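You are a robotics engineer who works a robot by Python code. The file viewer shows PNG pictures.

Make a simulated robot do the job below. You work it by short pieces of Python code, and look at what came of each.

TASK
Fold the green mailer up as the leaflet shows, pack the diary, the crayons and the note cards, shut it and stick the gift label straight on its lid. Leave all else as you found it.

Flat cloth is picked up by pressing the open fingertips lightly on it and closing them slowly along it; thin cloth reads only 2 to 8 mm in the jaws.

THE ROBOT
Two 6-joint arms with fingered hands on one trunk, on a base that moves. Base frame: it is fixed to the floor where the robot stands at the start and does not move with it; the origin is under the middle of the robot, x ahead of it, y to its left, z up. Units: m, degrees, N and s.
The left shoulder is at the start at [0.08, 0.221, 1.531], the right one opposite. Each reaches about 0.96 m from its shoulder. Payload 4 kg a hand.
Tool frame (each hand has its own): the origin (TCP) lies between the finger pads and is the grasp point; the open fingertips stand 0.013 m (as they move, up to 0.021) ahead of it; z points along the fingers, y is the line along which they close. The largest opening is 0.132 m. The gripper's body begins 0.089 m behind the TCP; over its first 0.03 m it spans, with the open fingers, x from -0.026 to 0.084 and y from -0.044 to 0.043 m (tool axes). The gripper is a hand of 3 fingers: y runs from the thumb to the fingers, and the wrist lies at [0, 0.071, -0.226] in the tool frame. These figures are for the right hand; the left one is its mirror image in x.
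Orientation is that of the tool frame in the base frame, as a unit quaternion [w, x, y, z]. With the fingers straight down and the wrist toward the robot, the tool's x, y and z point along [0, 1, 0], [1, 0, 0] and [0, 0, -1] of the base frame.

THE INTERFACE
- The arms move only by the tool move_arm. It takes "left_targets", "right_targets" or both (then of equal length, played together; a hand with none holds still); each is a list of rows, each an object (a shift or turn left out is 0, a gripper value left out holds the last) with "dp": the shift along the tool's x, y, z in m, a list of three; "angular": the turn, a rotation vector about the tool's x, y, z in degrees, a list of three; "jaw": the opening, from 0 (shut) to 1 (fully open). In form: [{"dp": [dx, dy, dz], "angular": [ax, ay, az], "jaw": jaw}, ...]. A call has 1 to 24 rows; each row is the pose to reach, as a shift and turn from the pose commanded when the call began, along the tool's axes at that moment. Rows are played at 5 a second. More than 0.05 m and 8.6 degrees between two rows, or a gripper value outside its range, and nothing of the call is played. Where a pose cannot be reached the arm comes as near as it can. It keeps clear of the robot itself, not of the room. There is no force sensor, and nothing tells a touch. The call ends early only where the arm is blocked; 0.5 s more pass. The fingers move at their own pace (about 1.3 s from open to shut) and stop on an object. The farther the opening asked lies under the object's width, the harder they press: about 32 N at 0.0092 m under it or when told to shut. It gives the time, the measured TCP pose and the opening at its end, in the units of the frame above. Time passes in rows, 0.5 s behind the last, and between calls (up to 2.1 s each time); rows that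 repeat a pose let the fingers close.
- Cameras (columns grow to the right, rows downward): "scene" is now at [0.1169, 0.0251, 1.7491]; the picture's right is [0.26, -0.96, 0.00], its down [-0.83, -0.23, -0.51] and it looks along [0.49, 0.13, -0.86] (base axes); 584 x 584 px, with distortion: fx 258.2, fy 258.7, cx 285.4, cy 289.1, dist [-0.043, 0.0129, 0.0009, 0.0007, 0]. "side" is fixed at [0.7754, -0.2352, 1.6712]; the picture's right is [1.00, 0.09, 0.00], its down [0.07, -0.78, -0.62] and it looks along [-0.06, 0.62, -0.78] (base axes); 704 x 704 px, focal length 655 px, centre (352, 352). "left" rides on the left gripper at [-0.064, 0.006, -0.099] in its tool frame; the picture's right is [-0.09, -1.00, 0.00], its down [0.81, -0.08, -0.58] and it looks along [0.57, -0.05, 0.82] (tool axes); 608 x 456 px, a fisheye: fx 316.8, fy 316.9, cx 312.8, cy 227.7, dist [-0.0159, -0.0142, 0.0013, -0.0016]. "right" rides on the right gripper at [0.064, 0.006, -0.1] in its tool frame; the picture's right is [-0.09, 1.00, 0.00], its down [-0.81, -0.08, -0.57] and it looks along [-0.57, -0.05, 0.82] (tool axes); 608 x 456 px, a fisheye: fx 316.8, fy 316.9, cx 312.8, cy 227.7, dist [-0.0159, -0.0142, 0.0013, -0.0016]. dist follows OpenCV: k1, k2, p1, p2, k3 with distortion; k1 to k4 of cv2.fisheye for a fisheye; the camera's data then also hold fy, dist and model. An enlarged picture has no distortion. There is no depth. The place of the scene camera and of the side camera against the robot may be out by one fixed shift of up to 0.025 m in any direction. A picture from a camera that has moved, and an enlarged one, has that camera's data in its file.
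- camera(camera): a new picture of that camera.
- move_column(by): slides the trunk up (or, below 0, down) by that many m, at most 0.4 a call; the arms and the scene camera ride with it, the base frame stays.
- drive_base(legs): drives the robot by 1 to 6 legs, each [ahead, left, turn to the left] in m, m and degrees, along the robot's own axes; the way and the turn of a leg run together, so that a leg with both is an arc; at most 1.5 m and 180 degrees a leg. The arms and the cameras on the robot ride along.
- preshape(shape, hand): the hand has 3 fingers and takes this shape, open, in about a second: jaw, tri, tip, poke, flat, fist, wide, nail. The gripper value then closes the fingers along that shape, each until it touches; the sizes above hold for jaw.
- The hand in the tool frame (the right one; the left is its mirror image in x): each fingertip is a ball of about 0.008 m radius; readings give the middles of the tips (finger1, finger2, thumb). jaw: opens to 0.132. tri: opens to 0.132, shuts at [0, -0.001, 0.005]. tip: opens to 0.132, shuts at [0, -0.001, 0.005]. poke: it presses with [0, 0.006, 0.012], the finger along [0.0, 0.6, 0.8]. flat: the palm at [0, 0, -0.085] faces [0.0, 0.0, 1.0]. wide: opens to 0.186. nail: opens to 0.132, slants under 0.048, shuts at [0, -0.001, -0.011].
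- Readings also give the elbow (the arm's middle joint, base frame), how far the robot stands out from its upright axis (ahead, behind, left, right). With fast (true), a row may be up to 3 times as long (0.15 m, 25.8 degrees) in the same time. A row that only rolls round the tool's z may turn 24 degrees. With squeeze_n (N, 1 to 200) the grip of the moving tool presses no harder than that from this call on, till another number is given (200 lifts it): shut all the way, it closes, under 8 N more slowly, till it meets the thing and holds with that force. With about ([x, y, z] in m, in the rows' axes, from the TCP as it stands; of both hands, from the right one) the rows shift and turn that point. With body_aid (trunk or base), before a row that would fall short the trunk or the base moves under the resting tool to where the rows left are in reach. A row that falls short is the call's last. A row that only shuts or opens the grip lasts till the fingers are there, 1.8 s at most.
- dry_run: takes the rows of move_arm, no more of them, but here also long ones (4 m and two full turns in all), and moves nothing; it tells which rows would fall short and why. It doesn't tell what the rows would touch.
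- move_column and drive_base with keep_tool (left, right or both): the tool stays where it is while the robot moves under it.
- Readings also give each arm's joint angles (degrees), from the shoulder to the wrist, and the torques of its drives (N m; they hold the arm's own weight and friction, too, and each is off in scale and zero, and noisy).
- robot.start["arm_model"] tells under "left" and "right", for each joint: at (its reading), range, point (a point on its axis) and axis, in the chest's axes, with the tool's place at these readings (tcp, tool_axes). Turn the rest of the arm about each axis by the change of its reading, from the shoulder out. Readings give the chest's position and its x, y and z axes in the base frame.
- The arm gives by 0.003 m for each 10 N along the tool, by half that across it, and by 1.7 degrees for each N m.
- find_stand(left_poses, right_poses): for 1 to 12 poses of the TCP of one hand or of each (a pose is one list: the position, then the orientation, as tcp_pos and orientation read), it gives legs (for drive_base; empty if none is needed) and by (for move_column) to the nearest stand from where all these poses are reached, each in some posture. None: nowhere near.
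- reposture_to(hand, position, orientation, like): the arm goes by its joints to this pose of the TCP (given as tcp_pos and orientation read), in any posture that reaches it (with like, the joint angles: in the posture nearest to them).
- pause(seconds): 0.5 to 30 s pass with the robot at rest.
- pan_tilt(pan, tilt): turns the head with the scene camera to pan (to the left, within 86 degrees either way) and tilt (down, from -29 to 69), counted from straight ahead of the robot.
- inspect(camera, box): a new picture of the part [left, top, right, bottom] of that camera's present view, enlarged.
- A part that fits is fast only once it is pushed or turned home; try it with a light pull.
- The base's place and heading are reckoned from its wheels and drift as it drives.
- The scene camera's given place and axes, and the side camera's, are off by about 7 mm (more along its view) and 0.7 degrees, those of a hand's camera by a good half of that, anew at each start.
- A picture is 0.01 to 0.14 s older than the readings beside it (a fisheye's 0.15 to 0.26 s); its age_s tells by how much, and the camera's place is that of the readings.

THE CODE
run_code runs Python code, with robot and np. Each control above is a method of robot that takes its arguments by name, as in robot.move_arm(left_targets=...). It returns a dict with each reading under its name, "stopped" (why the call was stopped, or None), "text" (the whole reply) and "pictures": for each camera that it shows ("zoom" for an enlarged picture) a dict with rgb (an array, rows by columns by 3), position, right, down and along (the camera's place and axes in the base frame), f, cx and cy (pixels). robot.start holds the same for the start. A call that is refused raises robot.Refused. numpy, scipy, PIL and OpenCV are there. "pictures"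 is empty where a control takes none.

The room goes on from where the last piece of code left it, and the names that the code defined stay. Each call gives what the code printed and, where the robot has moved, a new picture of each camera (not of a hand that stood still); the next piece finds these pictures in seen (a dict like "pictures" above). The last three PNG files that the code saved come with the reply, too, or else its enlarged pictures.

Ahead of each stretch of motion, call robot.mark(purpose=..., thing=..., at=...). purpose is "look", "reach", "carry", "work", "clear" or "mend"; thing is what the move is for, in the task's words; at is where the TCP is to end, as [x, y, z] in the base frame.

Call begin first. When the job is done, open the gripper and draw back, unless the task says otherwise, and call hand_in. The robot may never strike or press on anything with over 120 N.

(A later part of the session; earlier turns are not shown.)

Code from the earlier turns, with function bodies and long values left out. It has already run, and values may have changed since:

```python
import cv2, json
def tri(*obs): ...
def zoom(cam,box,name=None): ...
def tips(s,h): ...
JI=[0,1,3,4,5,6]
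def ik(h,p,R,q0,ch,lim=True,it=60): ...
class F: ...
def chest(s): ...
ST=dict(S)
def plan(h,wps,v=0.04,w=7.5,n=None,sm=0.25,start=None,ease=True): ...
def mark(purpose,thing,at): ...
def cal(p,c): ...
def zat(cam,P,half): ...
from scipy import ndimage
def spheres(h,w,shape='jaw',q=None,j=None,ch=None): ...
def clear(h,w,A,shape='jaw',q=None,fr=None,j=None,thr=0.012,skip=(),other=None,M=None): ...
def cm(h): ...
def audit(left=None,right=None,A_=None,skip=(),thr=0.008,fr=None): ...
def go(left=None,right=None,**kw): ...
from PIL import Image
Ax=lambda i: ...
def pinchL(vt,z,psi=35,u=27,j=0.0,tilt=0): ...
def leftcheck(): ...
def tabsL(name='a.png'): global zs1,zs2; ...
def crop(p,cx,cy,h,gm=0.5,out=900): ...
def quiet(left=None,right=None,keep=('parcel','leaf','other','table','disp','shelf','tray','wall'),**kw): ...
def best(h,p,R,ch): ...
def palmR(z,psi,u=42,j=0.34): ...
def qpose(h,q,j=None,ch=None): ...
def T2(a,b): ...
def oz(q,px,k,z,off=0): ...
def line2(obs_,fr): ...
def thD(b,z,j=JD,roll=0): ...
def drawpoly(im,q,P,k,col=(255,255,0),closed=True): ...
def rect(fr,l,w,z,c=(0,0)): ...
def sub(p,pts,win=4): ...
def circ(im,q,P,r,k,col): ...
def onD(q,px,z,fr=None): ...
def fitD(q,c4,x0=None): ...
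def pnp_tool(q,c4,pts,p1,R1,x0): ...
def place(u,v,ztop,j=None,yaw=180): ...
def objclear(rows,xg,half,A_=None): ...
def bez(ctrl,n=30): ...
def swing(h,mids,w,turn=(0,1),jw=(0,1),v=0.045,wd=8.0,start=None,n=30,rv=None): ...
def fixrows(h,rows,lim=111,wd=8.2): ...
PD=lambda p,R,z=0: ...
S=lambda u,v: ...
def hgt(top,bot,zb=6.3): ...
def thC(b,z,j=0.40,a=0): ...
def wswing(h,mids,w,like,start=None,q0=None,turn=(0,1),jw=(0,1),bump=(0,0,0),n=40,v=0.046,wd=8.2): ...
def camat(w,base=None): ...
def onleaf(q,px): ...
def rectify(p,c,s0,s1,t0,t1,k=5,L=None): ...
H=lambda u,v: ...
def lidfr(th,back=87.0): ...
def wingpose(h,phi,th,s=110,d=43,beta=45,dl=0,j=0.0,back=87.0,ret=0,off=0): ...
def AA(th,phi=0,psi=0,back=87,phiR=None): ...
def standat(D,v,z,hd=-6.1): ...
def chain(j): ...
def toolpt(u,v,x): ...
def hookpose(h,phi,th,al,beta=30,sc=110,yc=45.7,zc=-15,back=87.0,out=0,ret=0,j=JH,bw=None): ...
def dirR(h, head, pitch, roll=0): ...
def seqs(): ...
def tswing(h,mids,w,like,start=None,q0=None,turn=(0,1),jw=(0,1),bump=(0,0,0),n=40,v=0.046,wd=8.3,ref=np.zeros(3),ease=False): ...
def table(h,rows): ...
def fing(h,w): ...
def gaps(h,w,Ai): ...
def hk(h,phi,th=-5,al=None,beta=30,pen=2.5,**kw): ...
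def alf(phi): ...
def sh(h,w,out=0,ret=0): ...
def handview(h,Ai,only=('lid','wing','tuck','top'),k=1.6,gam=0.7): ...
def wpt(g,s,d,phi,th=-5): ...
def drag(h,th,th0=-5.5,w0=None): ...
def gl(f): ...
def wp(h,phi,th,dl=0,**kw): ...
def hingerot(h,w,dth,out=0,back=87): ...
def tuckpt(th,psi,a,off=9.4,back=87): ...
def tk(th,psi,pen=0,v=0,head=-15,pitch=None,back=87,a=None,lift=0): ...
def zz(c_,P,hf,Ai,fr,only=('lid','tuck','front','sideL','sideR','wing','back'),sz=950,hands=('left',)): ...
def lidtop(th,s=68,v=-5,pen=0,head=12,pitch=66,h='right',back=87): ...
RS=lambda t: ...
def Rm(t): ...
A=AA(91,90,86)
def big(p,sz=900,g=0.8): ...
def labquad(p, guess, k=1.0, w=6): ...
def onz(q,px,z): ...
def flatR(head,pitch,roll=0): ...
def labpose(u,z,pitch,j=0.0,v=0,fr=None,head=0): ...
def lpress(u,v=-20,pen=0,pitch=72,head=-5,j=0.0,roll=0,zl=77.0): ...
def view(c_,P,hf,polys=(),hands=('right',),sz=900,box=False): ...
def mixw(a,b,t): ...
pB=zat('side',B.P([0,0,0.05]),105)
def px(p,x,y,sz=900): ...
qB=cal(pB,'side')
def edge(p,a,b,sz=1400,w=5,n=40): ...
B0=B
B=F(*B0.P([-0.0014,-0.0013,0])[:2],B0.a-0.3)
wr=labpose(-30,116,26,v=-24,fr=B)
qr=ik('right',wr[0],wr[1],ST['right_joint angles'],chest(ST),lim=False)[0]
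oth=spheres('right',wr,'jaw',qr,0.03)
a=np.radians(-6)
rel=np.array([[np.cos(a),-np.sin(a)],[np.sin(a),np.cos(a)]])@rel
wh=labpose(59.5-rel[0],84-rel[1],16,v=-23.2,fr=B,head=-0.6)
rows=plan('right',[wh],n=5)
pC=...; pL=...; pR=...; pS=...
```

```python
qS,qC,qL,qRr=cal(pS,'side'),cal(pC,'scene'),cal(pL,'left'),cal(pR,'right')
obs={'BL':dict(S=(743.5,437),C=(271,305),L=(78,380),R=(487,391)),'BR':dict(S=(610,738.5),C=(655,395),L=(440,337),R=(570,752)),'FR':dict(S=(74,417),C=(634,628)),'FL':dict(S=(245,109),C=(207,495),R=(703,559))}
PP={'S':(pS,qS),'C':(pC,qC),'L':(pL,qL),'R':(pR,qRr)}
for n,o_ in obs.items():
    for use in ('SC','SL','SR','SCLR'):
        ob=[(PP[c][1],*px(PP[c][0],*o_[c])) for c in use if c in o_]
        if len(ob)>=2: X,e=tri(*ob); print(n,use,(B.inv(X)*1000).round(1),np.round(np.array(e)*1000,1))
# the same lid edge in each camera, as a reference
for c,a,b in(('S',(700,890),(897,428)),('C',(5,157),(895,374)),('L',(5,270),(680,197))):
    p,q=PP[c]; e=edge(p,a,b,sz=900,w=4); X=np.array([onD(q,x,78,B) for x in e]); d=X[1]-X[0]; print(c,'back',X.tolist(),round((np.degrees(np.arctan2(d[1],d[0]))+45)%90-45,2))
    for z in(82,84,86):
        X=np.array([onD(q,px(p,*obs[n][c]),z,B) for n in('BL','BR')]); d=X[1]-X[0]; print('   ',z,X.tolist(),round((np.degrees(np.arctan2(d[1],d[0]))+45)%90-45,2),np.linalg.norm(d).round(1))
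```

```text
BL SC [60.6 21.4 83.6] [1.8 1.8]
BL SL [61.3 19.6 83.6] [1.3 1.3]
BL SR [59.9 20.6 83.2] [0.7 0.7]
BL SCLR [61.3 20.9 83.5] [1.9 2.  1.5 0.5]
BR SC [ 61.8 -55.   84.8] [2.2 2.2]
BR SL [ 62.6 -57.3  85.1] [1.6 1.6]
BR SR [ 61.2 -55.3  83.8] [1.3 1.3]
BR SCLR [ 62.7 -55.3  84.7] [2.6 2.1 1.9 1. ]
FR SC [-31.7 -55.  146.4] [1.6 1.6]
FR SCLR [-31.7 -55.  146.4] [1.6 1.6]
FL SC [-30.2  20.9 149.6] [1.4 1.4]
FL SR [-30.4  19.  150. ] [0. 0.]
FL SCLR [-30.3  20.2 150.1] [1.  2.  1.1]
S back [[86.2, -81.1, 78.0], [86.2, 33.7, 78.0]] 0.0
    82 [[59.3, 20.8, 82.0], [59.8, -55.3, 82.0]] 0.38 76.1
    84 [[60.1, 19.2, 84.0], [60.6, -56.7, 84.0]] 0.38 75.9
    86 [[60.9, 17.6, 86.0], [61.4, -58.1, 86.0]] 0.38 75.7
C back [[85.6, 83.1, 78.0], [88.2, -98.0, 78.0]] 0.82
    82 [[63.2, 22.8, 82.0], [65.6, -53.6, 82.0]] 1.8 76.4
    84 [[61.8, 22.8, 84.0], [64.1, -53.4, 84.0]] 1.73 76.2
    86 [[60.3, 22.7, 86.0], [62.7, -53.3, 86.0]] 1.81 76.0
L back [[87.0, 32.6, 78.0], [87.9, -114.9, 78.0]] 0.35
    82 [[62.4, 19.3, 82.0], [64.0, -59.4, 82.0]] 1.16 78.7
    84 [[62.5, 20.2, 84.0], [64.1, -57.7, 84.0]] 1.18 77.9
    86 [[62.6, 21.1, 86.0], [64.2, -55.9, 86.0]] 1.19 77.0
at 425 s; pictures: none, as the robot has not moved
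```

```python
vv=-24.6; hd=-1.1
Rr=[labpose(-21.4,140.5,16,v=vv,fr=B,head=hd),labpose(-21.6,137,16.5,v=vv,fr=B,head=hd),labpose(-24.0,133,18,v=vv,fr=B,head=hd),labpose(-27.3,128,20.5,v=vv,fr=B,head=hd),labpose(-30.2,122.5,23,v=vv,fr=B,head=hd),labpose(-32.4,117.5,25.5,v=vv,fr=B,head=hd),labpose(-33.5,114.5,27,v=vv,fr=B,head=hd)]
wl2=lpress(48,v=-21,zl=100,pitch=75,head=-12)
L=[cm('left')]*2+swing('left',[B.P([0.066,0.03,0.143])],wl2,v=0.03)
table('left',L); table('right',Rr)
ok=quiet(L,Rr,keep=('lid','tuck','wing','side','front','back','other','parcel','leaf','shelf','table','disp'),thr=0.02,A_=A); print(ok)
```

```text
[ 57.  97. 141.] [ -5.  15. 107.  44. -99.  89.] 26 0.0
[ 57.  97. 141.] [ -5.  15. 107.  44. -99.  89.] 26 0.0
[ 58.  88. 141.] [ -7.  15. 107.  43. -99.  90.] 25 0.0
[ 60.  61. 140.] [-10.  17. 104.  42. -98.  93.] 23 0.0
[ 61.  31. 135.] [-14.  19. 101.  41. -98.  96.] 21 0.0
[ 60.   2. 127.] [-17.  21.  97.  40. -97.  98.] 18 0.0
[ 58. -22. 118.] [-20.  23.  94.  39. -96. 100.] 16 0.0
[ 57. -31. 114.] [-20.  23.  92.  39. -95. 101.] 15 0.0
[-24. -25. 141.] [-41.  -8. 121. -23. -88.  41.] 74 0.0
[-24. -25. 138.] [-41.  -8. 121. -23. -88.  41.] 74 0.0
[-27. -25. 134.] [-41.  -8. 121. -22. -90.  41.] 72 0.0
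[-30. -25. 129.] [-41.  -8. 121. -20. -92.  40.] 70 0.0
[-33. -25. 124.] [-40.  -7. 121. -19. -94.  40.] 67 0.0
[-35. -25. 119.] [-39.  -6. 121. -17. -96.  39.] 65 0.0
[-36. -25. 116.] [-39.  -6. 121. -16. -98.  39.] 63 0.0
left 8 rows; min margin 16 err 0.0 min elbow 92.0 max step 4.0 end [-20.  23.  92.  39. -95. 101.]
right 7 rows; min margin 17 err 0.0 min elbow 121.0 max step 2.0 end [-39.  -6. 121. -16. -98.  39.]
  near {'r:thumb/front': (11, 6), 'r:thumb/lid': (16, 6), 'r:thumb/tuck': (16, 6), 'l:arm/other': (39, 7), 'r:wrist/other': (39, 7)}
True
at 425 s; pictures: scene, side
```

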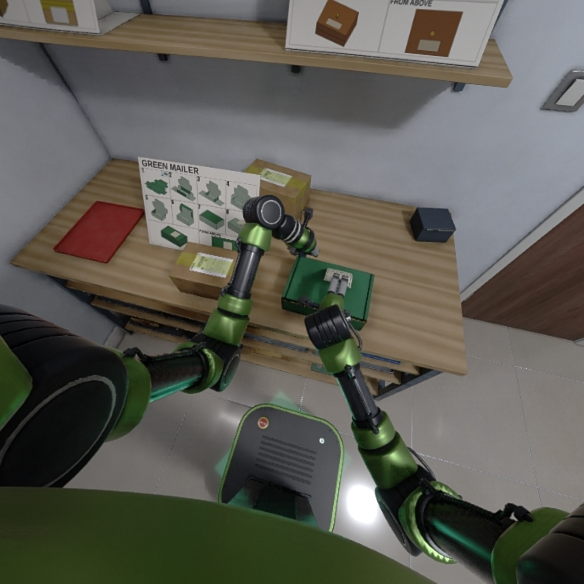

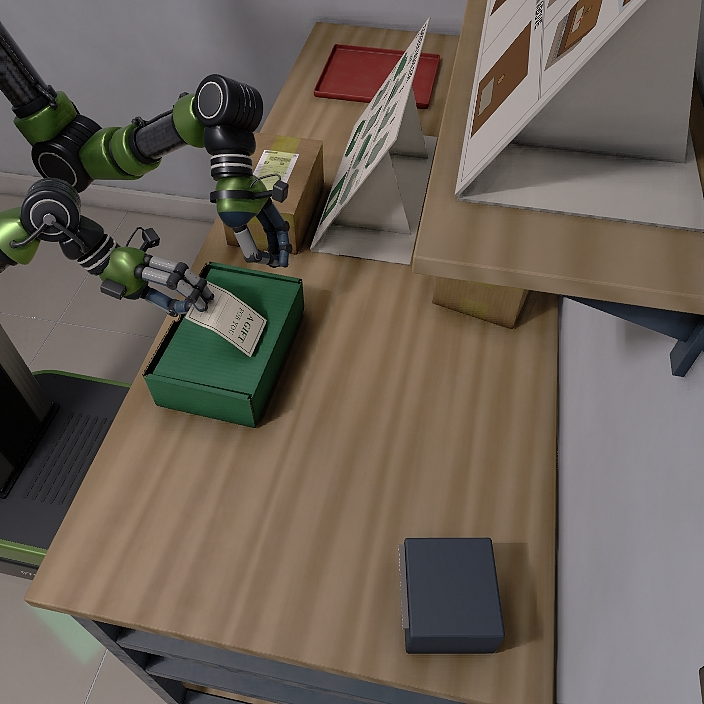

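```python
wl2=lpress(48,v=-13,zl=100,pitch=75,head=-12)
L=[cm('left')]*2+swing('left',[B.P([0.066,0.035,0.143])],wl2,v=0.03)
mark('carry','gift label',Rr[-1][0])
r=go(L,Rr)
def four():
    global pS,pC,pL,pR
    Pm=B.P([0.01,-0.02,0.09]); pS=zat('side',Pm,55); pC=zat('scene',Pm,28); pL=robot.camera(camera='left')['pictures']['left']; pR=zat('right',B.P([0.03,-0.0,0.09]),130)
    im=np.zeros((900,900,3),np.uint8); t=big(pL,900,0.7); im[:len(t)]=t
    Image.fromarray(np.vstack([np.hstack([big(pS,900),big(pC,900)]),np.hstack([im,big(pR,900,0.6)])])).save('a.png')
four()
```

```text
left B [ 57.1 -23.2 113.4] err(mm,B) [ 0.2 -0.1 -0.6] ang 0.2 open 0.0 q [-20.  23.  93.  39. -96. 100.] tq [ 2.9 15.6  9.3  0.6  0.2 -0. ]
   tips B [[69.5, -25.4, 113.8], [46.6, -21.2, 108.0], [57.1, -23.3, 113.5]]
right B [-32.3 -22.6 116.5] err(mm,B) [3.9 2.  0.6] ang 0.48 open 0.0 q [-39.  -5. 120. -16. -97.  39.] tq [-0.5  7.4  8.3 -0.6  0.5 -0. ]
   tips B [[-24.8, -10.9, 121.4], [-25.4, -35.0, 120.9], [-32.1, -22.8, 110.2]]
at 427 s; pictures: scene, right, left, side, a.png
```

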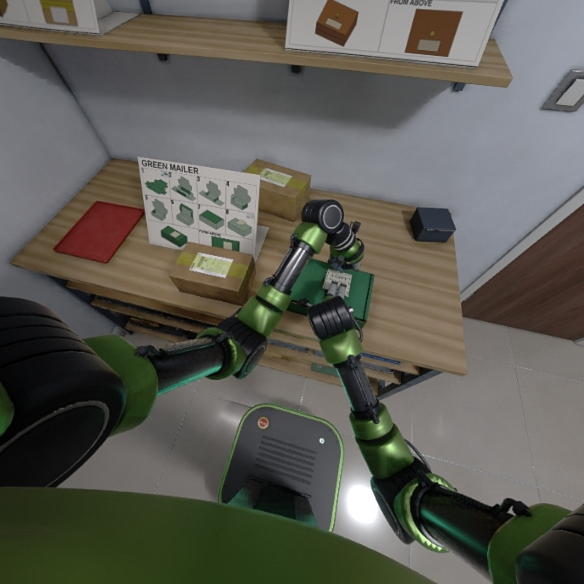

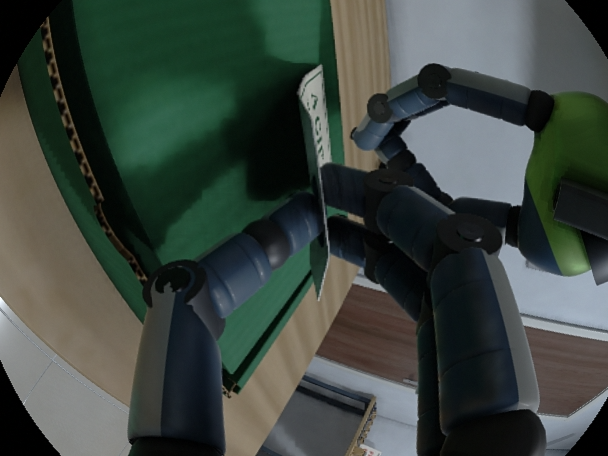

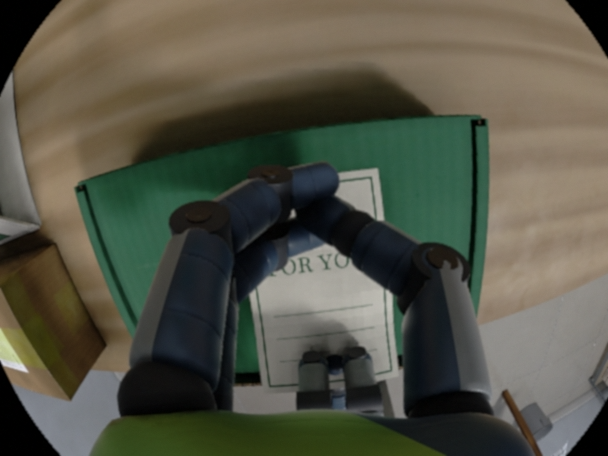

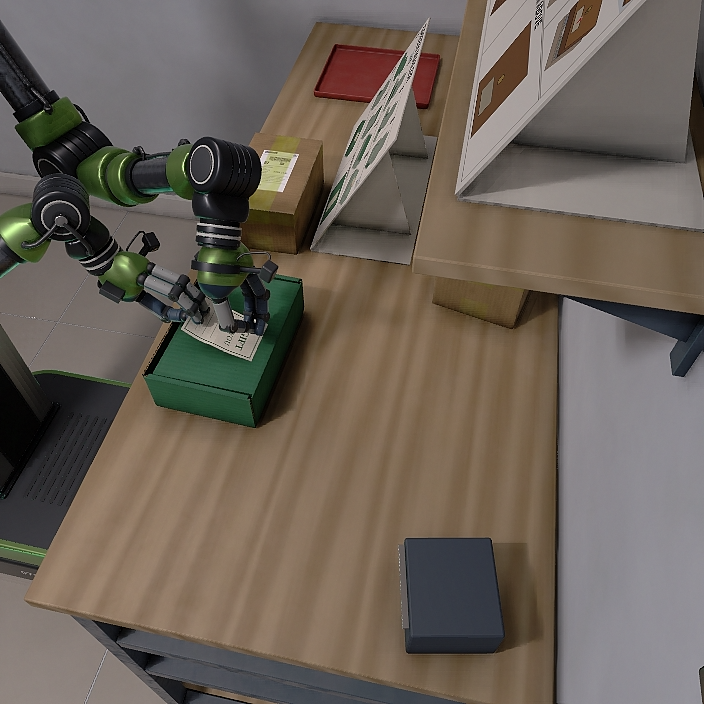

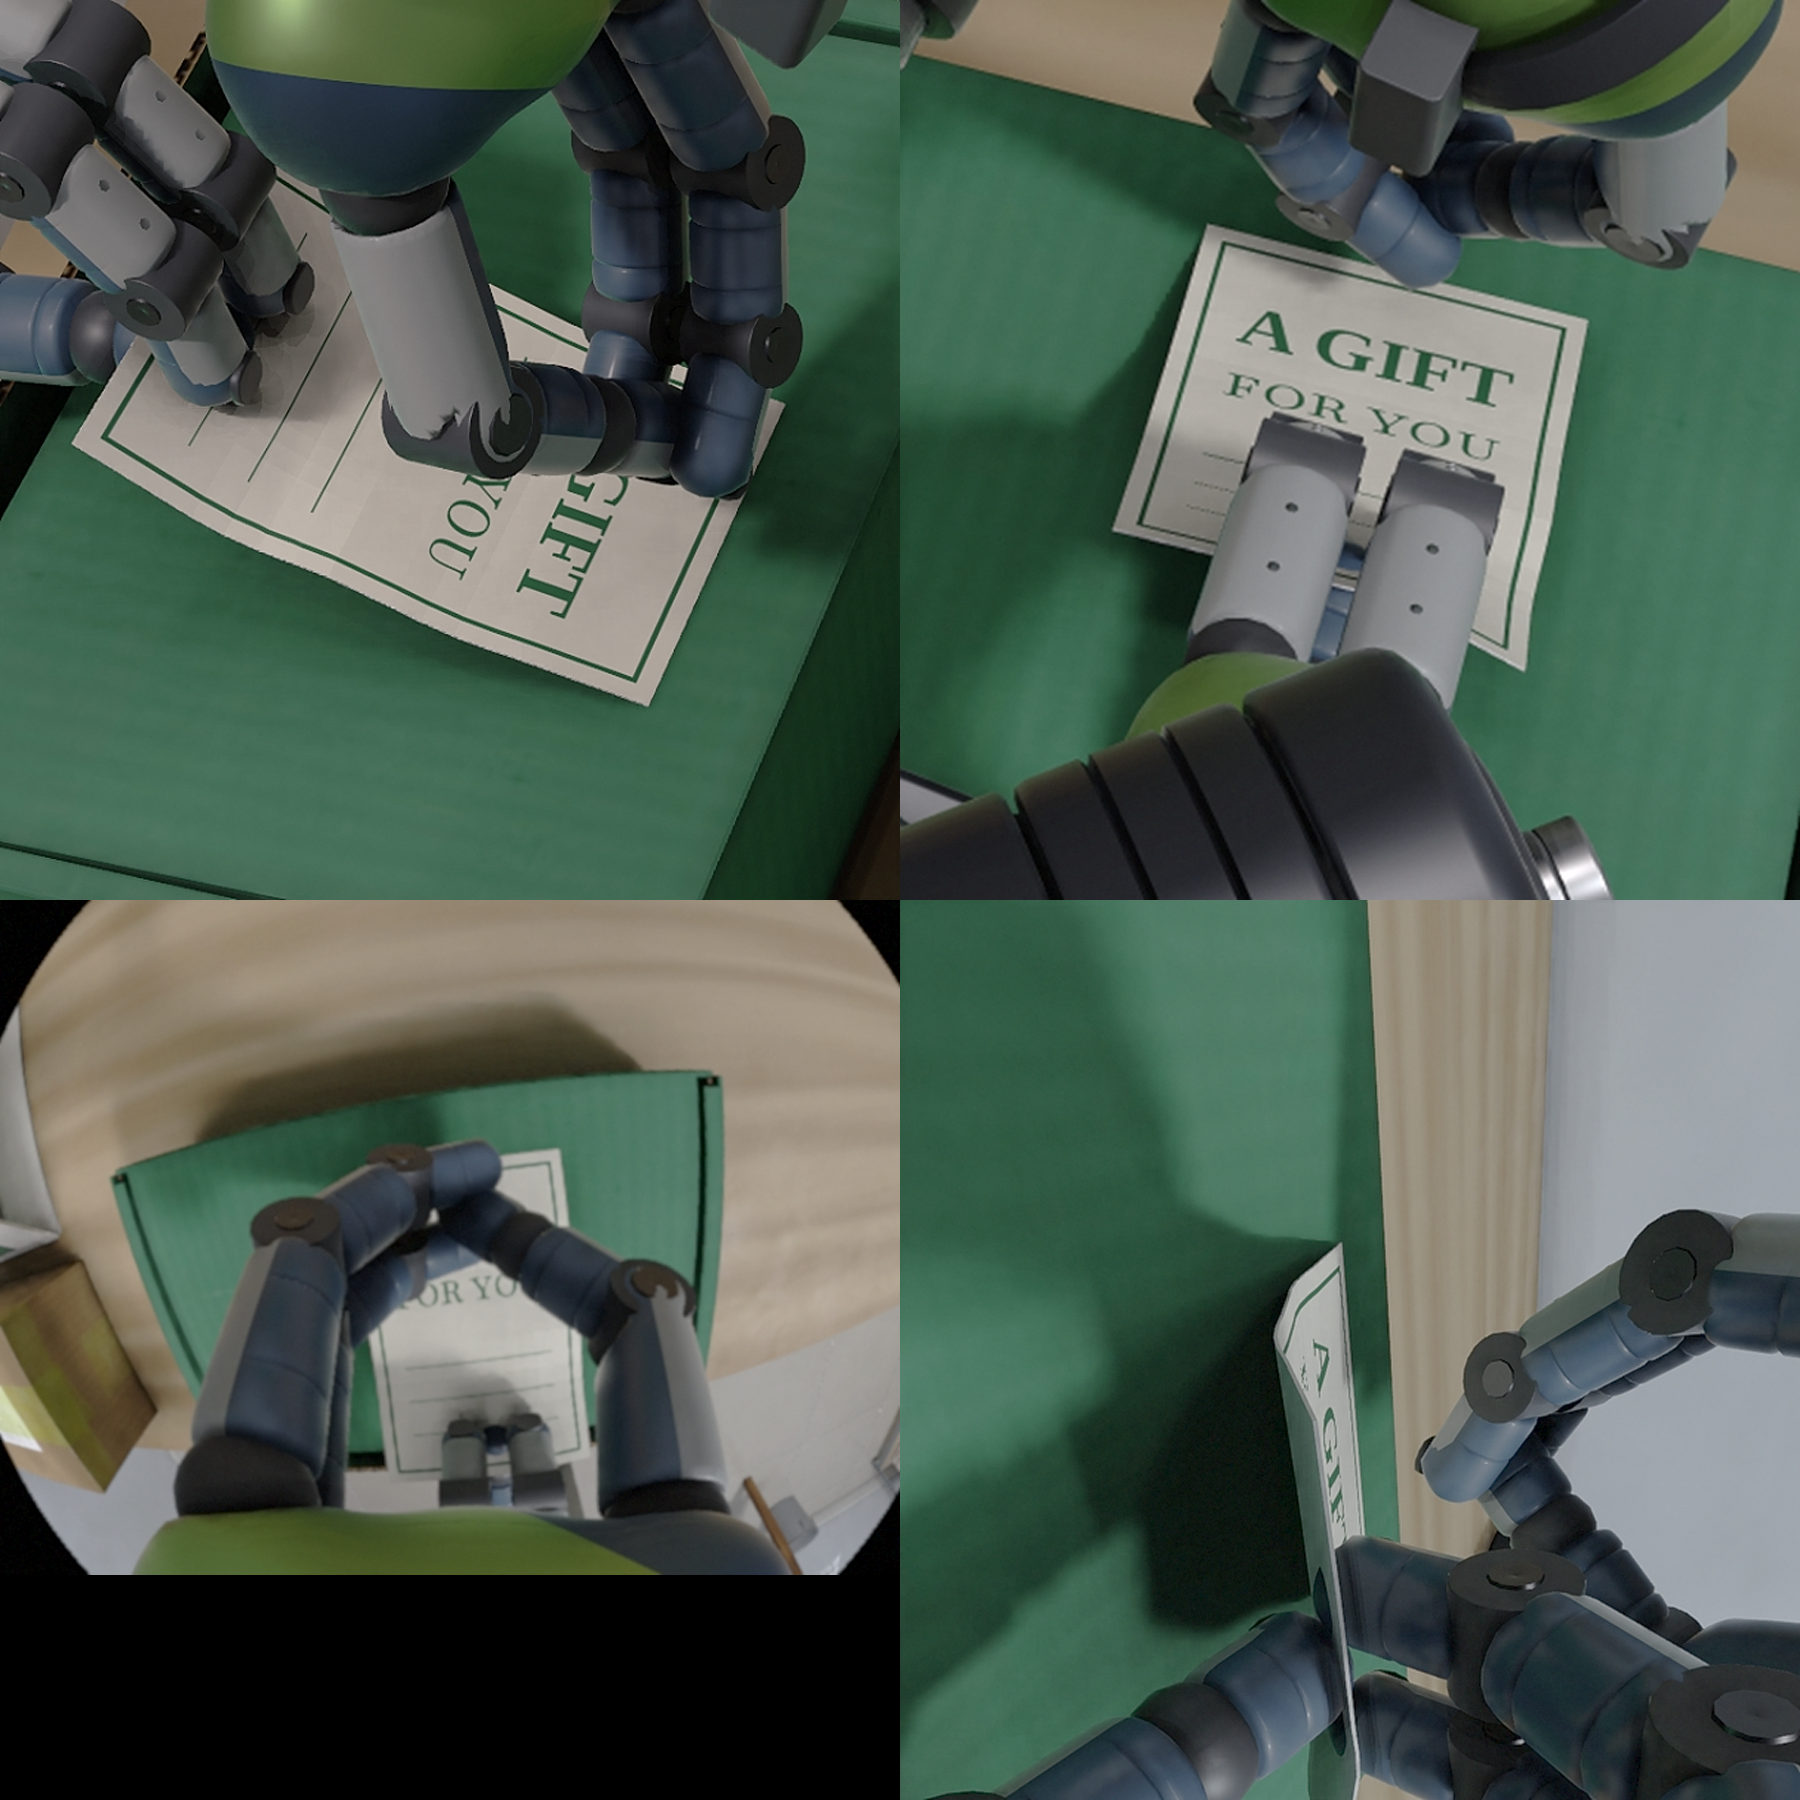

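```python
qS,qC=cal(pS,'side'),cal(pC,'scene')
obs={'BL':dict(S=(785,403),C=(307,224)),'BR':dict(S=(649,706),C=(688,319)),'FR':dict(S=(72,443),C=(626,670))}
PP={'S':(pS,qS),'C':(pC,qC)}
for n,o_ in obs.items():
    X,e=tri(*[(PP[c][1],*px(PP[c][0],*o_[c])) for c in 'SC']); print(n,(B.inv(X)*1000).round(1),np.round(np.array(e)*1000,1))
for c,a,b in(('S',(706,890),(895,462)),('C',(20,58),(290,122))):
    p,q=PP[c]; e=edge(p,a,b,sz=900,w=4); X=np.array([onD(q,x,78,B) for x in e]); d=X[1]-X[0]; print(c,'back',X.tolist(),round((np.degrees(np.arctan2(d[1],d[0]))+45)%90-45,2))
    X=np.array([onD(q,px(p,*obs[n][c]),78.6,B) for n in('BL','BR')]); d=X[1]-X[0]; print('   ',X.tolist(),round((np.degrees(np.arctan2(d[1],d[0]))+45)%90-45,2),np.linalg.norm(d).round(1))
print(ST['right_fingertips'])
```

```text
BL [62.3 19.6 76.8] [1.7 1.7]
BR [ 62.7 -56.9  77.4] [2.1 2.1]
FR [-43.6 -56.4 119.2] [1.5 1.5]
S back [[86.2, -96.1, 78.0], [86.2, 8.3, 78.0]] 0.0
    [[62.3, 16.3, 78.6], [62.3, -59.8, 78.6]] 0.0 76.1
C back [[85.6, 86.1, 78.0], [86.3, 30.0, 78.0]] 0.71
    [[62.4, 20.9, 78.6], [63.5, -55.2, 78.6]] 0.83 76.1
[[0.0119, 0.0076, 0.0042], [-0.0122, 0.0072, 0.0045], [-0.0002, -0.0055, 0.003]]
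at 427 s; pictures: none, as the robot has not moved
```

```python
sl=cm('left'); tl=B.inv(tips(ST,'left'))[1]*1000; dP=np.array([50.5,-20.5,78+8-3.0])-tl; print(dP)
wP=[sl[0]+B.R@dP/1000,sl[1],0.0]
Lp=[mixw(sl,wP,0.45),mixw(sl,wP,0.8),wP]
g0=cm('right')
op=[[g0[0].copy(),g0[1],0.13]]
wE=labpose(-115,150,18,j=0.3,v=-150,fr=B,head=8)
w1=labpose(-62,115,26,j=0.15,v=-24.6,fr=B,head=-1.1)
Rw=plan('right',[labpose(-42,114.3,27,j=0.15,v=-24.6,fr=B,head=-1.1),labpose(-54,114.5,27,j=0.15,v=-24.6,fr=B,head=-1.1)],n=2,start=op[0],ease=False)
Rw+=swing('right',[B.P([-0.105,-0.025,0.118])],wE,start=Rw[-1],v=0.035)
table('right',op+Rw)
ok=quiet(Lp,[g0]*3+op+Rw,keep=('lid','tuck','wing','side','front','back','other','parcel','leaf','shelf','table','disp'),thr=0.015,A_=A); print(ok)
```

```text
[  3.94581947   0.67450279 -24.95610518]
[-36. -25. 116.] [-39.  -6. 121. -16. -98.  39.] 63 0.13
[-46. -25. 116.] [-40.  -7. 122. -16. -98.  40.] 63 0.15
[-57. -25. 116.] [-42.  -8. 123. -17. -98.  41.] 63 0.15
[-67. -26. 117.] [-43. -10. 125. -17. -98.  42.] 64 0.16
[-90. -46. 123.] [-43. -16. 130. -18. -95.  41.] 65 0.19
[-104.  -77.  131.] [-40. -23. 135. -17. -91.  36.] 68 0.23
[-112. -110.  140.] [-34. -29. 140. -15. -85.  30.] 70 0.26
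[-117. -140.  148.] [-25. -34. 142. -11. -79.  20.] 71 0.29
[-118. -150.  151.] [-21. -35. 143.  -9. -77.  16.] 72 0.3
left 3 rows; min margin 21 err 0.0 min elbow 90.0 max step 1.0 end [-19.  22.  90.  39. -93.  98.]
right 12 rows; min margin 4 err 0.0 min elbow 121.0 max step 9.0 end [-21. -35. 143.  -9. -77.  16.]
  near {'l:ttip/lid': (-2, 2), 'l:ftip/lid': (-5, 2), 'r:thumb/front': (8, 3), 'l:ftip/back': (5, 2), 'l:fing/lid': (5, 2), 'l:thumb/lid': (10, 2), 'l:fing/back': (13, 2), 'l:palm/other': (26, 3), 'r:ttip/lid': (12, 4), 'r:thumb/lid': (11, 4), 'r:thumb/tuck': (11, 4), 'r:fing/other': (26, 3), 'r:ttip/front': (15, 6), 'r:ttip/tuck': (13, 6)}
True
at 427 s; pictures: scene, side
```

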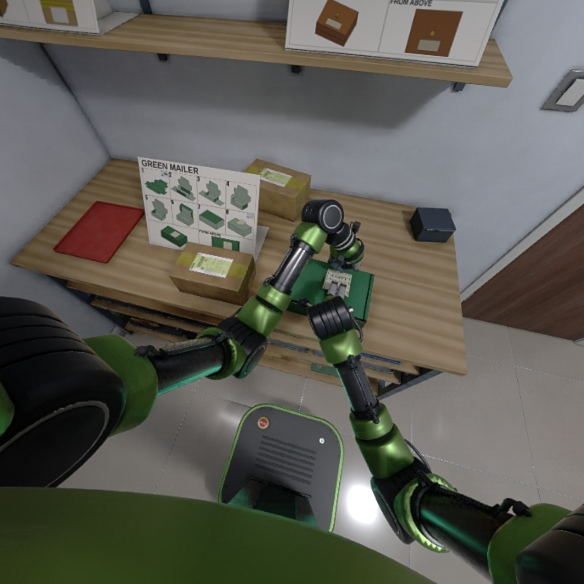

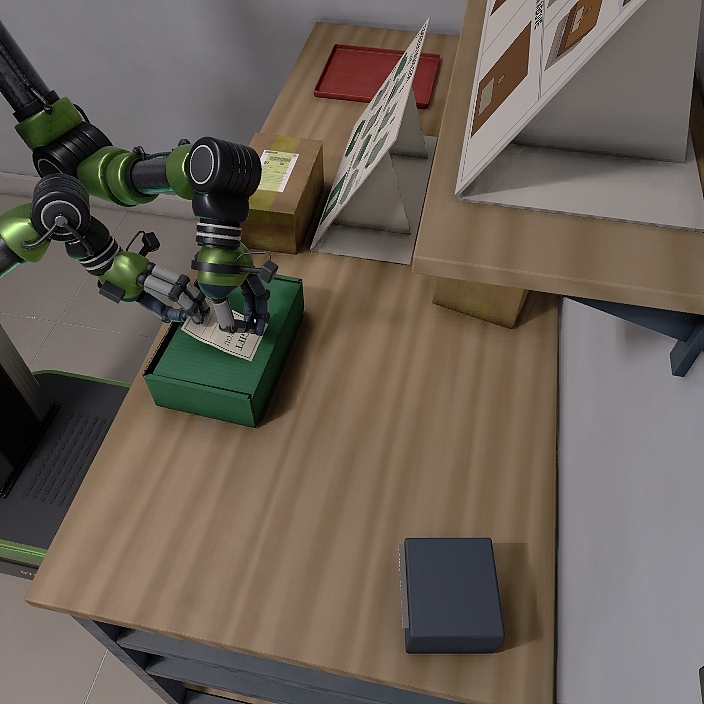

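```python
mark('work','gift label',wP[0])
r=go(Lp,None)
tl2=B.inv(tips(ST,'left'))*1000
if go.ok and tl2[1,2]<88.5:
    Rw=op+[labpose(-41,114.3,27,j=0.15,v=-24.6,fr=B,head=-1.1),labpose(-55,114.5,27,j=0.15,v=-24.6,fr=B,head=-1.1),labpose(-68,116,27,j=0.15,v=-26,fr=B,head=-1.1)]
    mark('clear','gift label',Rw[-1][0])
    r=go(None,Rw,squeeze_n=28)
four()
```

```text
left B [ 60.3 -22.5  92.1] err(mm,B) [-0.6 -0.1  3.1] ang 0.13 open 0.0 q [-20.  22.  90.  39. -93.  98.] tq [ 0.6 12.3  5.8  0.4  0.1  0.1]
   tips B [[72.7, -24.7, 92.6], [49.7, -20.5, 86.6], [60.2, -22.6, 92.2]]
right B [-68.2 -24.1 115.8] err(mm,B) [ 2.4  1.9 -1.6] ang 0.38 open 0.0186 q [-43.  -9. 124. -17. -98.  43.] tq [-1.1  5.4  8.7 -0.7  0.4 -0. ]
   tips B [[-54.3, -12.6, 129.7], [-55.7, -35.6, 128.5], [-73.2, -23.8, 96.9]]
at 430 s; pictures: scene, right, left, side, a.png
```

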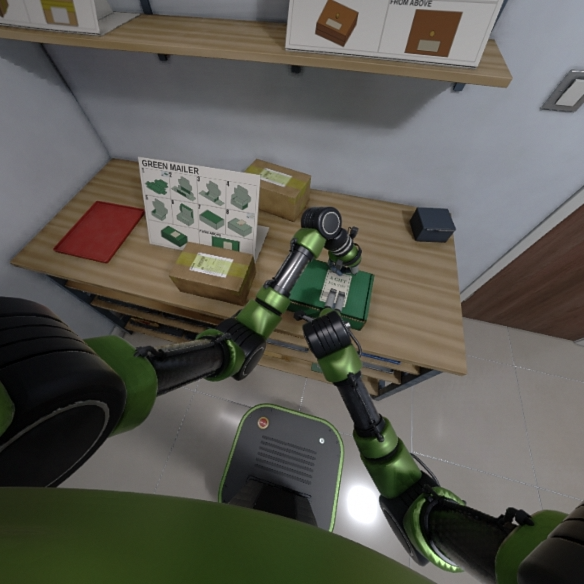

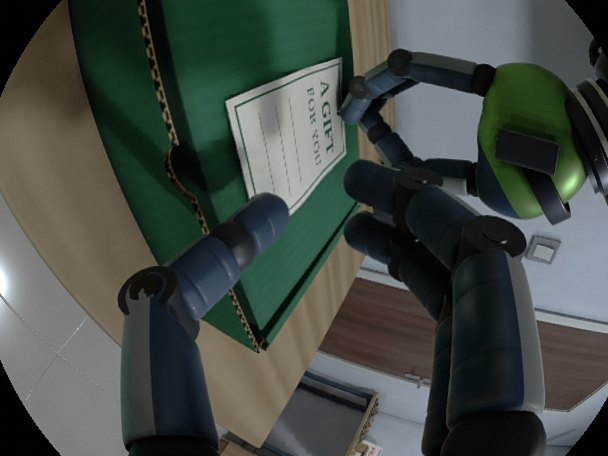

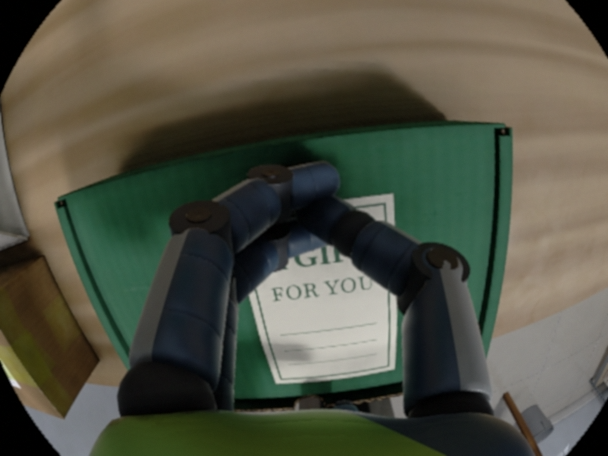

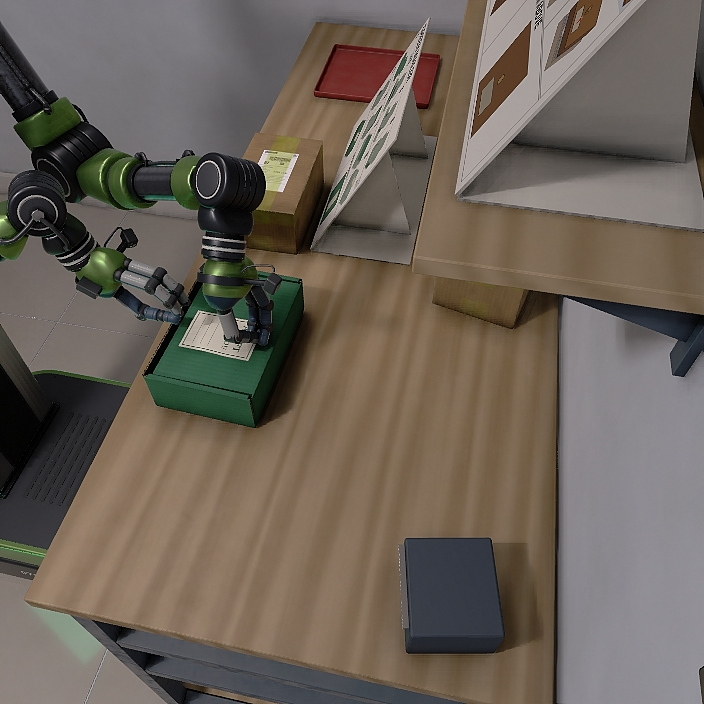

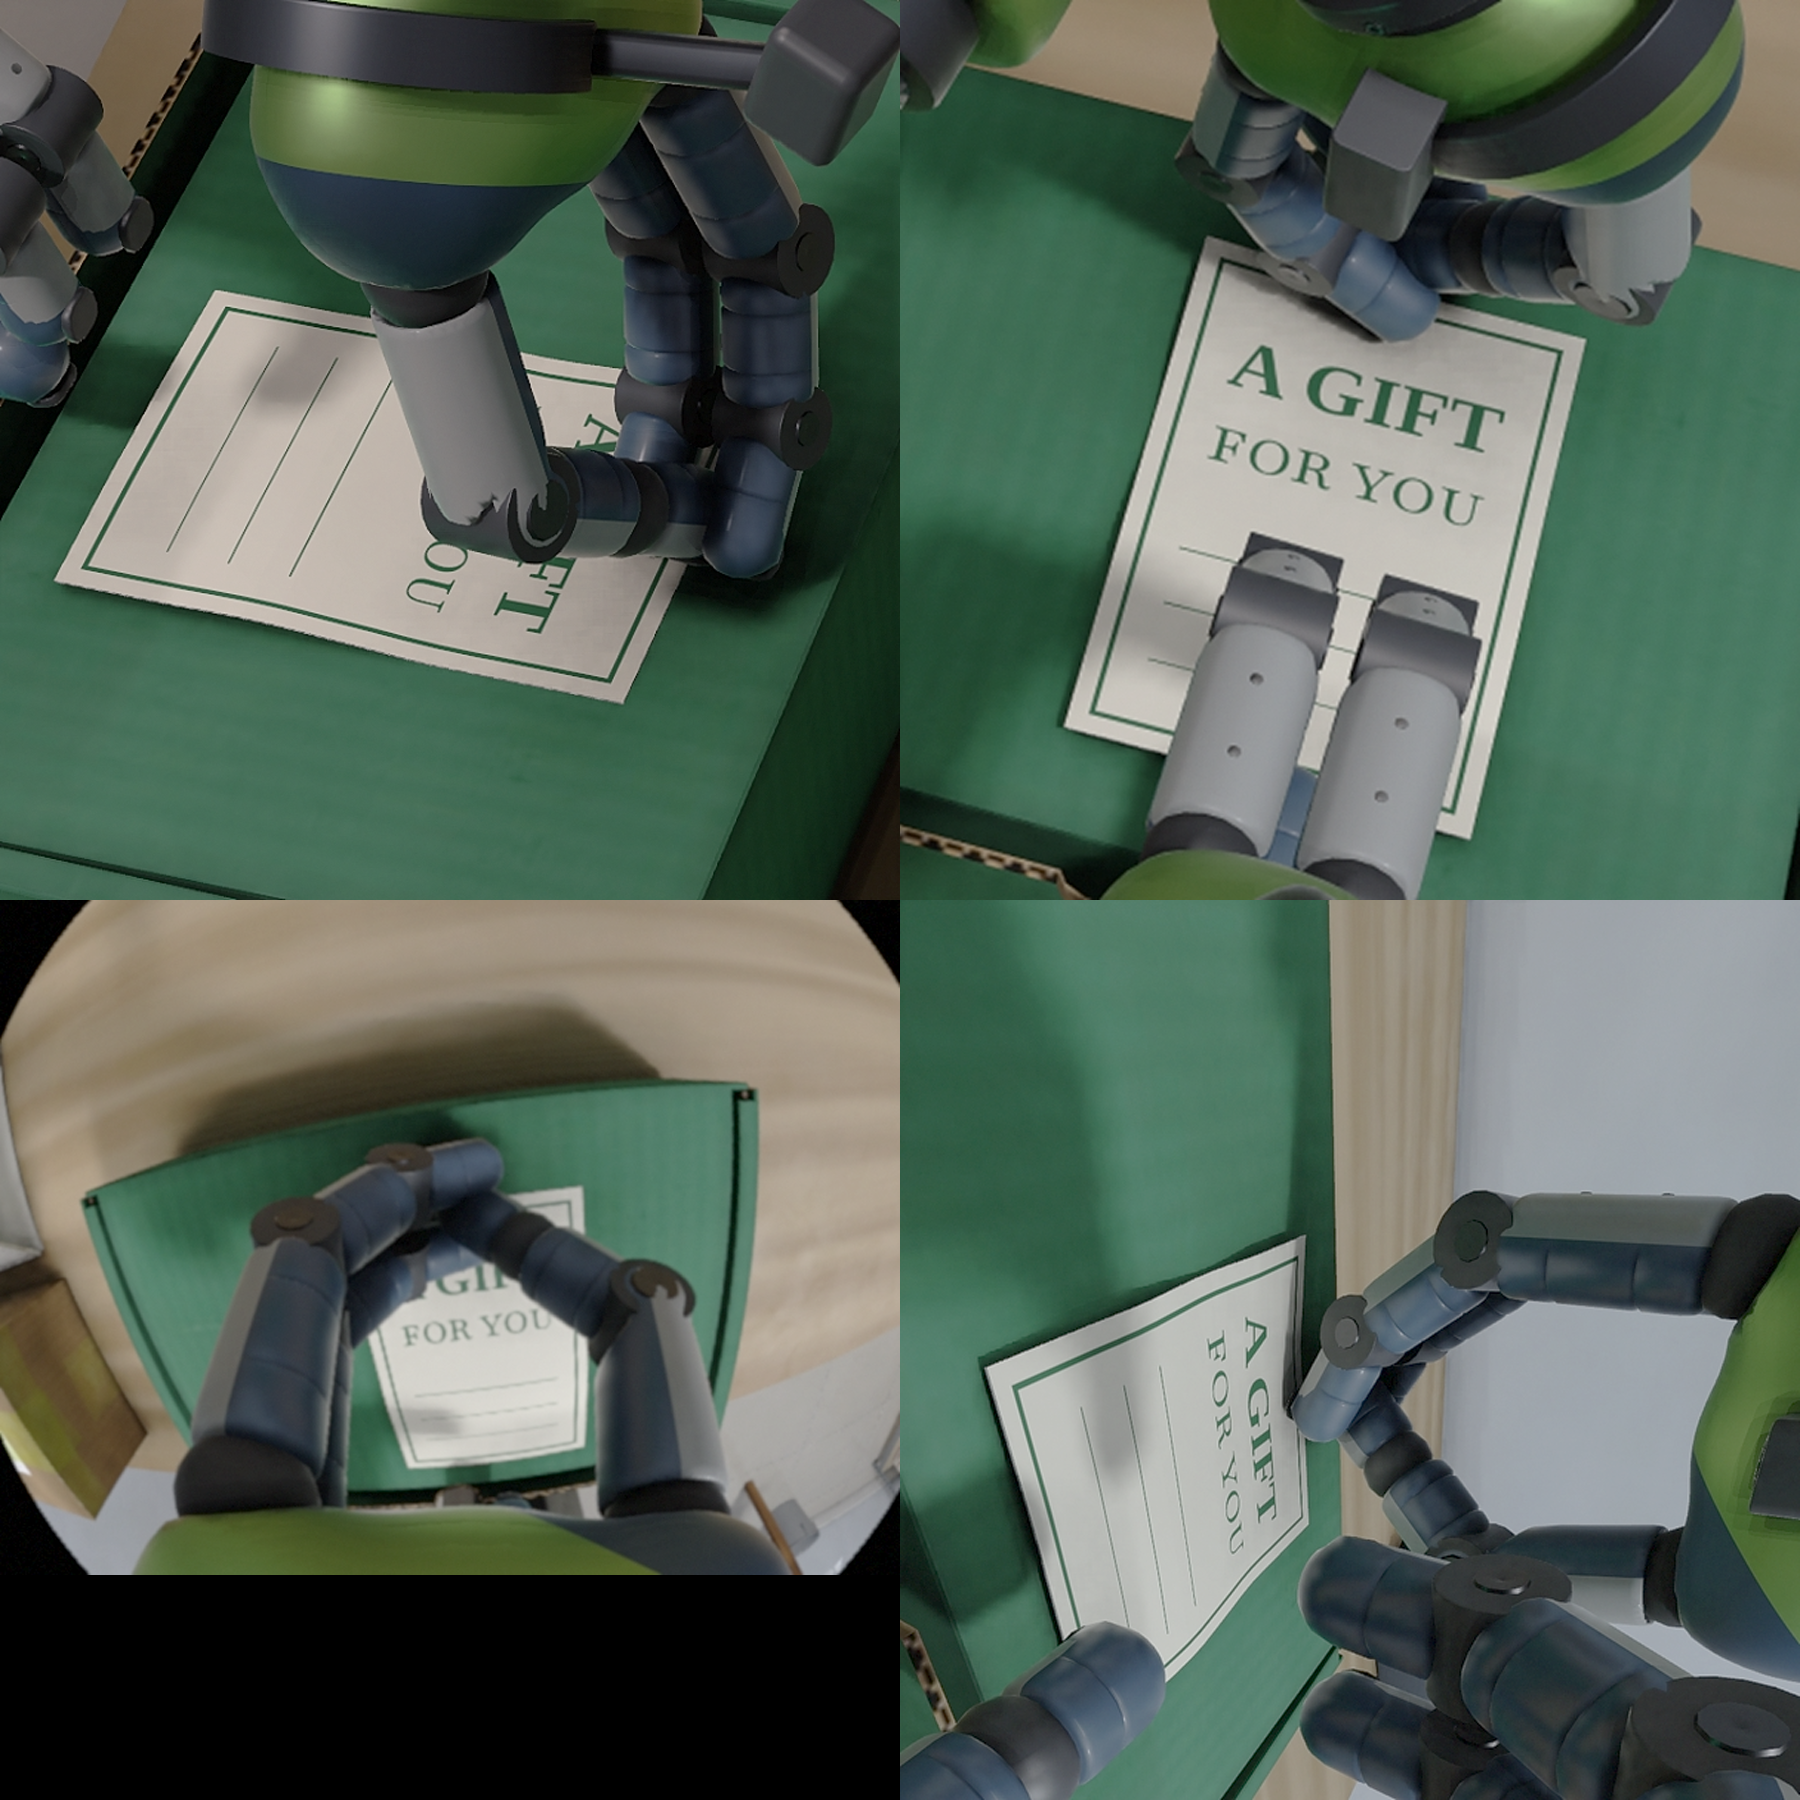

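```python
qS,qC=cal(pS,'side'),cal(pC,'scene'); PP={'S':(pS,qS),'C':(pC,qC)}
obs={'BL':dict(C=(306,236)),'BR':dict(S=(624,703),C=(686,340)),'FR':dict(S=(54,579),C=(570,839)),'FL':dict(S=(215,290),C=(163,725))}
for n,o_ in obs.items():
    if len(o_)==2: X,e=tri(*[(PP[c][1],*px(PP[c][0],*o_[c])) for c in 'SC']); print(n,(B.inv(X)*1000).round(1),np.round(np.array(e)*1000,1))
zl=lambda n:78.6 if n[0]=='B' else 76.8
for c in 'SC':
    X={n:onD(PP[c][1],px(PP[c][0],*o_[c]),zl(n),B) for n,o_ in obs.items() if c in o_}; print(c,X)
    for a,b in(('BL','BR'),('FL','FR'),('FR','BR'),('FL','BL')):
        if a in X and b in X: d=X[b]-X[a]; print('  ',a,b,round((np.degrees(np.arctan2(d[1],d[0]))+45)%90-45,2),np.linalg.norm(d).round(1))
pz=zoom('right',[200,40,380,230]); Image.fromarray(big(pz,1300,0.7)).save('a.png')
```

```text
BR [ 57.8 -57.4  77. ] [1.9 1.9]
FR [-56.2 -57.3  76.9] [1.4 1.4]
FL [-56.   19.   76.1] [1.5 1.5]
S {'BR': array([ 57.6, -60.3,  78.6]), 'FR': array([-56.8, -58.6,  76.8]), 'FL': array([-56.2,  17. ,  76.8])}
   FL FR -0.45 75.6
   FR BR -0.85 114.4
C {'BL': array([59.1, 20.4, 78.6]), 'BR': array([ 58.1, -55.8,  78.6]), 'FR': array([-55.1, -56.3,  76.8]), 'FL': array([-55.4,  20.1,  76.8])}
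   BL BR -0.75 76.2
   FL FR 0.22 76.4
   FR BR 0.25 113.2
   FL BL 0.15 114.5
at 430 s; pictures: a.png
```

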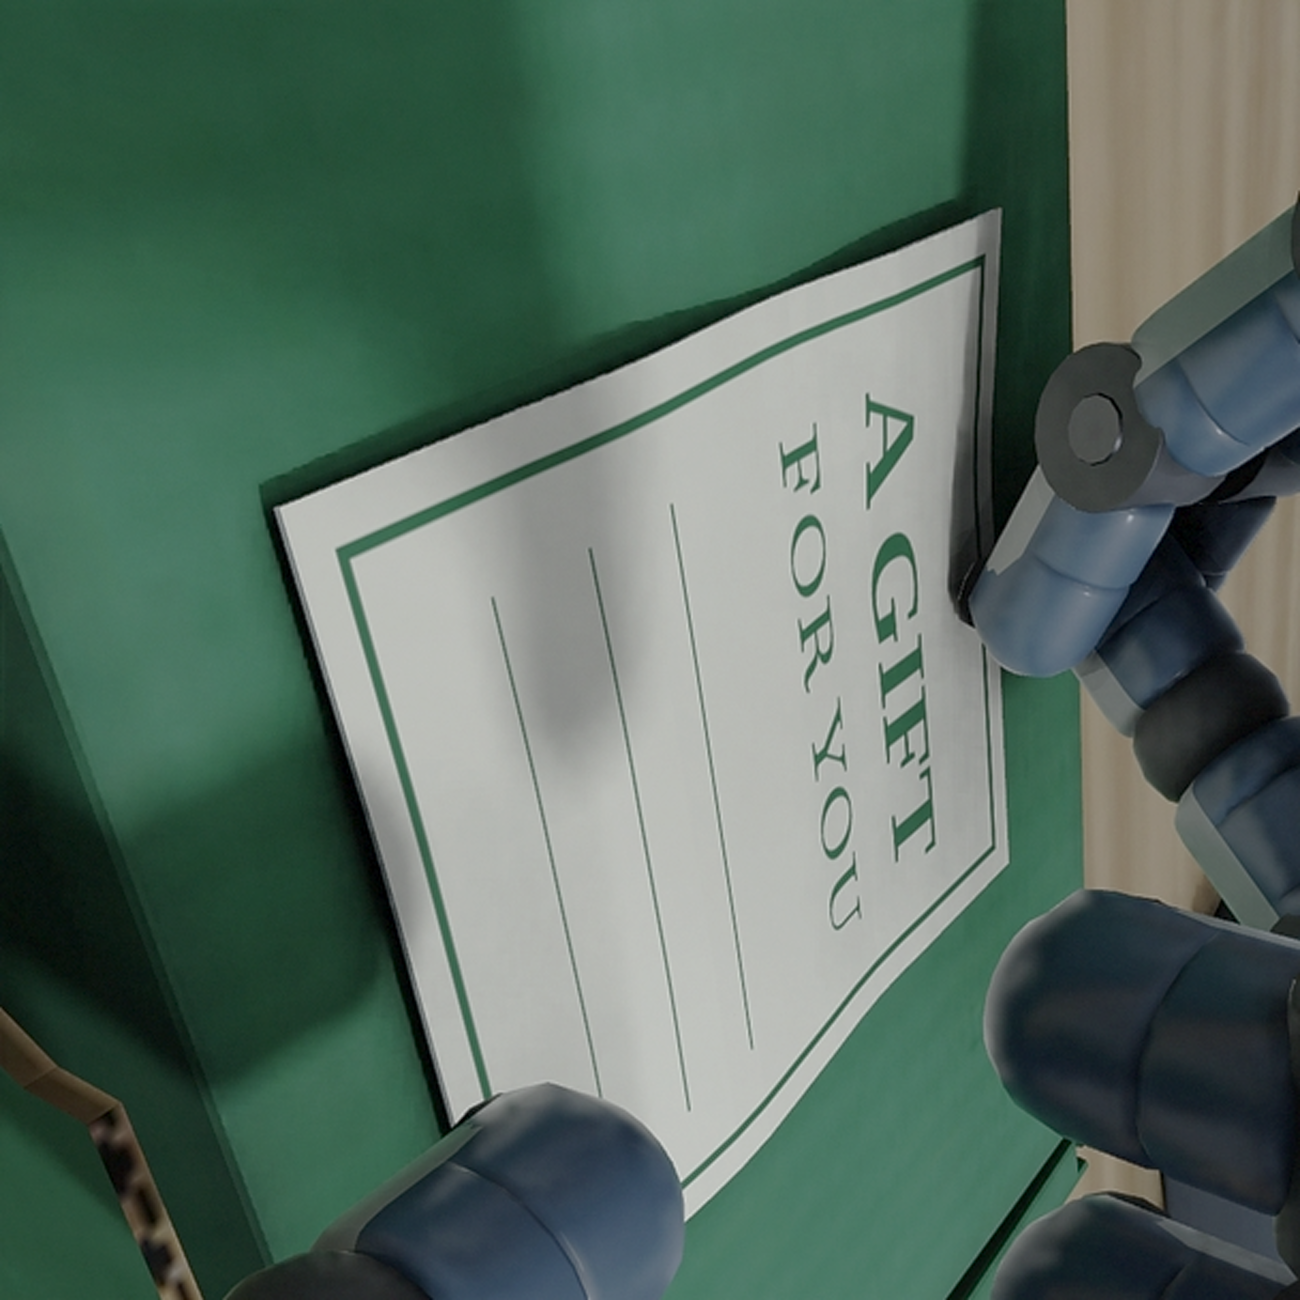

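```python
P0=cm('left')
def rub(u,v,dz=0): return [P0[0]+B.R@np.array([u-50.0,v+20.5,(u-50.0)*0.019+dz])/1000,P0[1],0.0]
wE=labpose(-90,150,18,j=0.35,v=-225,fr=B,head=0)
Rw=swing('right',[B.P([-0.105,-0.06,0.135])],wE,v=0.04)
Lw=[P0]*(len(Rw)-3)+[rub(45,-20.5),rub(37,-20.5),rub(30,-20.5)]
table('right',Rw)
ok=audit(Lw,Rw,A_=A,thr=0.012); print(ok)
if ok:
    pS0=pS
    mark('work','gift label',Lw[-1][0])
    r=go(Lw,Rw)
    pS=zat('side',B.P([0.01,-0.02,0.09]),55); pC=zat('scene',B.P([0.01,-0.02,0.09]),28)
    Image.fromarray(np.hstack([big(pS,900),big(pC,900)])).save('a.png')
```

```text
[-77. -34. 121.] [-43. -12. 127. -17. -99.  42.] 63 0.16
[-88. -64. 129.] [-41. -17. 132. -17. -97.  40.] 65 0.19
[ -94. -102.  136.] [-35. -22. 136. -16. -93.  35.] 67 0.23
[ -96. -142.  142.] [-27. -27. 139. -14. -87.  28.] 68 0.27
[ -95. -182.  146.] [-16. -31. 141. -10. -82.  18.] 70 0.31
[ -94. -214.  150.] [ -5. -33. 142.  -5. -78.   8.] 72 0.34
[ -93. -225.  151.] [ -1. -33. 142.  -2. -77.   4.] 72 0.35
left 7 rows; min margin 22 err 0.0 min elbow 89.0 max step 2.0 end [-20.  19.  94.  39. -93.  99.]
right 7 rows; min margin 5 err 0.0 min elbow 127.0 max step 11.0 end [ -1. -33. 142.  -2. -77.   4.]
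  near (mm,row): {'l:ftip/back': (5, 0), 'l:ttip/lid': (-2, 0), 'l:fing/lid': (5, 0), 'l:thumb/lid': (10, 0), 'l:ftip/lid': (-5, 0)}
True
left B [ 42.5 -21.9  89.8] err(mm,B) [1.7 0.5 1.1] ang 0.22 open 0.0 q [-20.  20.  93.  39. -93.  99.] tq [ 1.6 11.4  6.7  0.4 -0.4  0.4]
   tips B [[54.9, -24.2, 90.3], [32.0, -19.9, 84.3], [42.5, -22.0, 89.9]]
right B [ -90.8 -222.1  150.1] err(mm,B) [ 2.1  2.9 -0.8] ang 0.3 open 0.0444 q [ -2. -33. 142.  -3. -77.   6.] tq [-0.9 -1.1  9.  -0.4  0.8  0. ]
   tips B [[-75.3, -210.5, 178.3], [-75.4, -234.9, 177.6], [-96.2, -223.0, 118.3]]
at 433 s; pictures: scene, right, left, side, a.png
```

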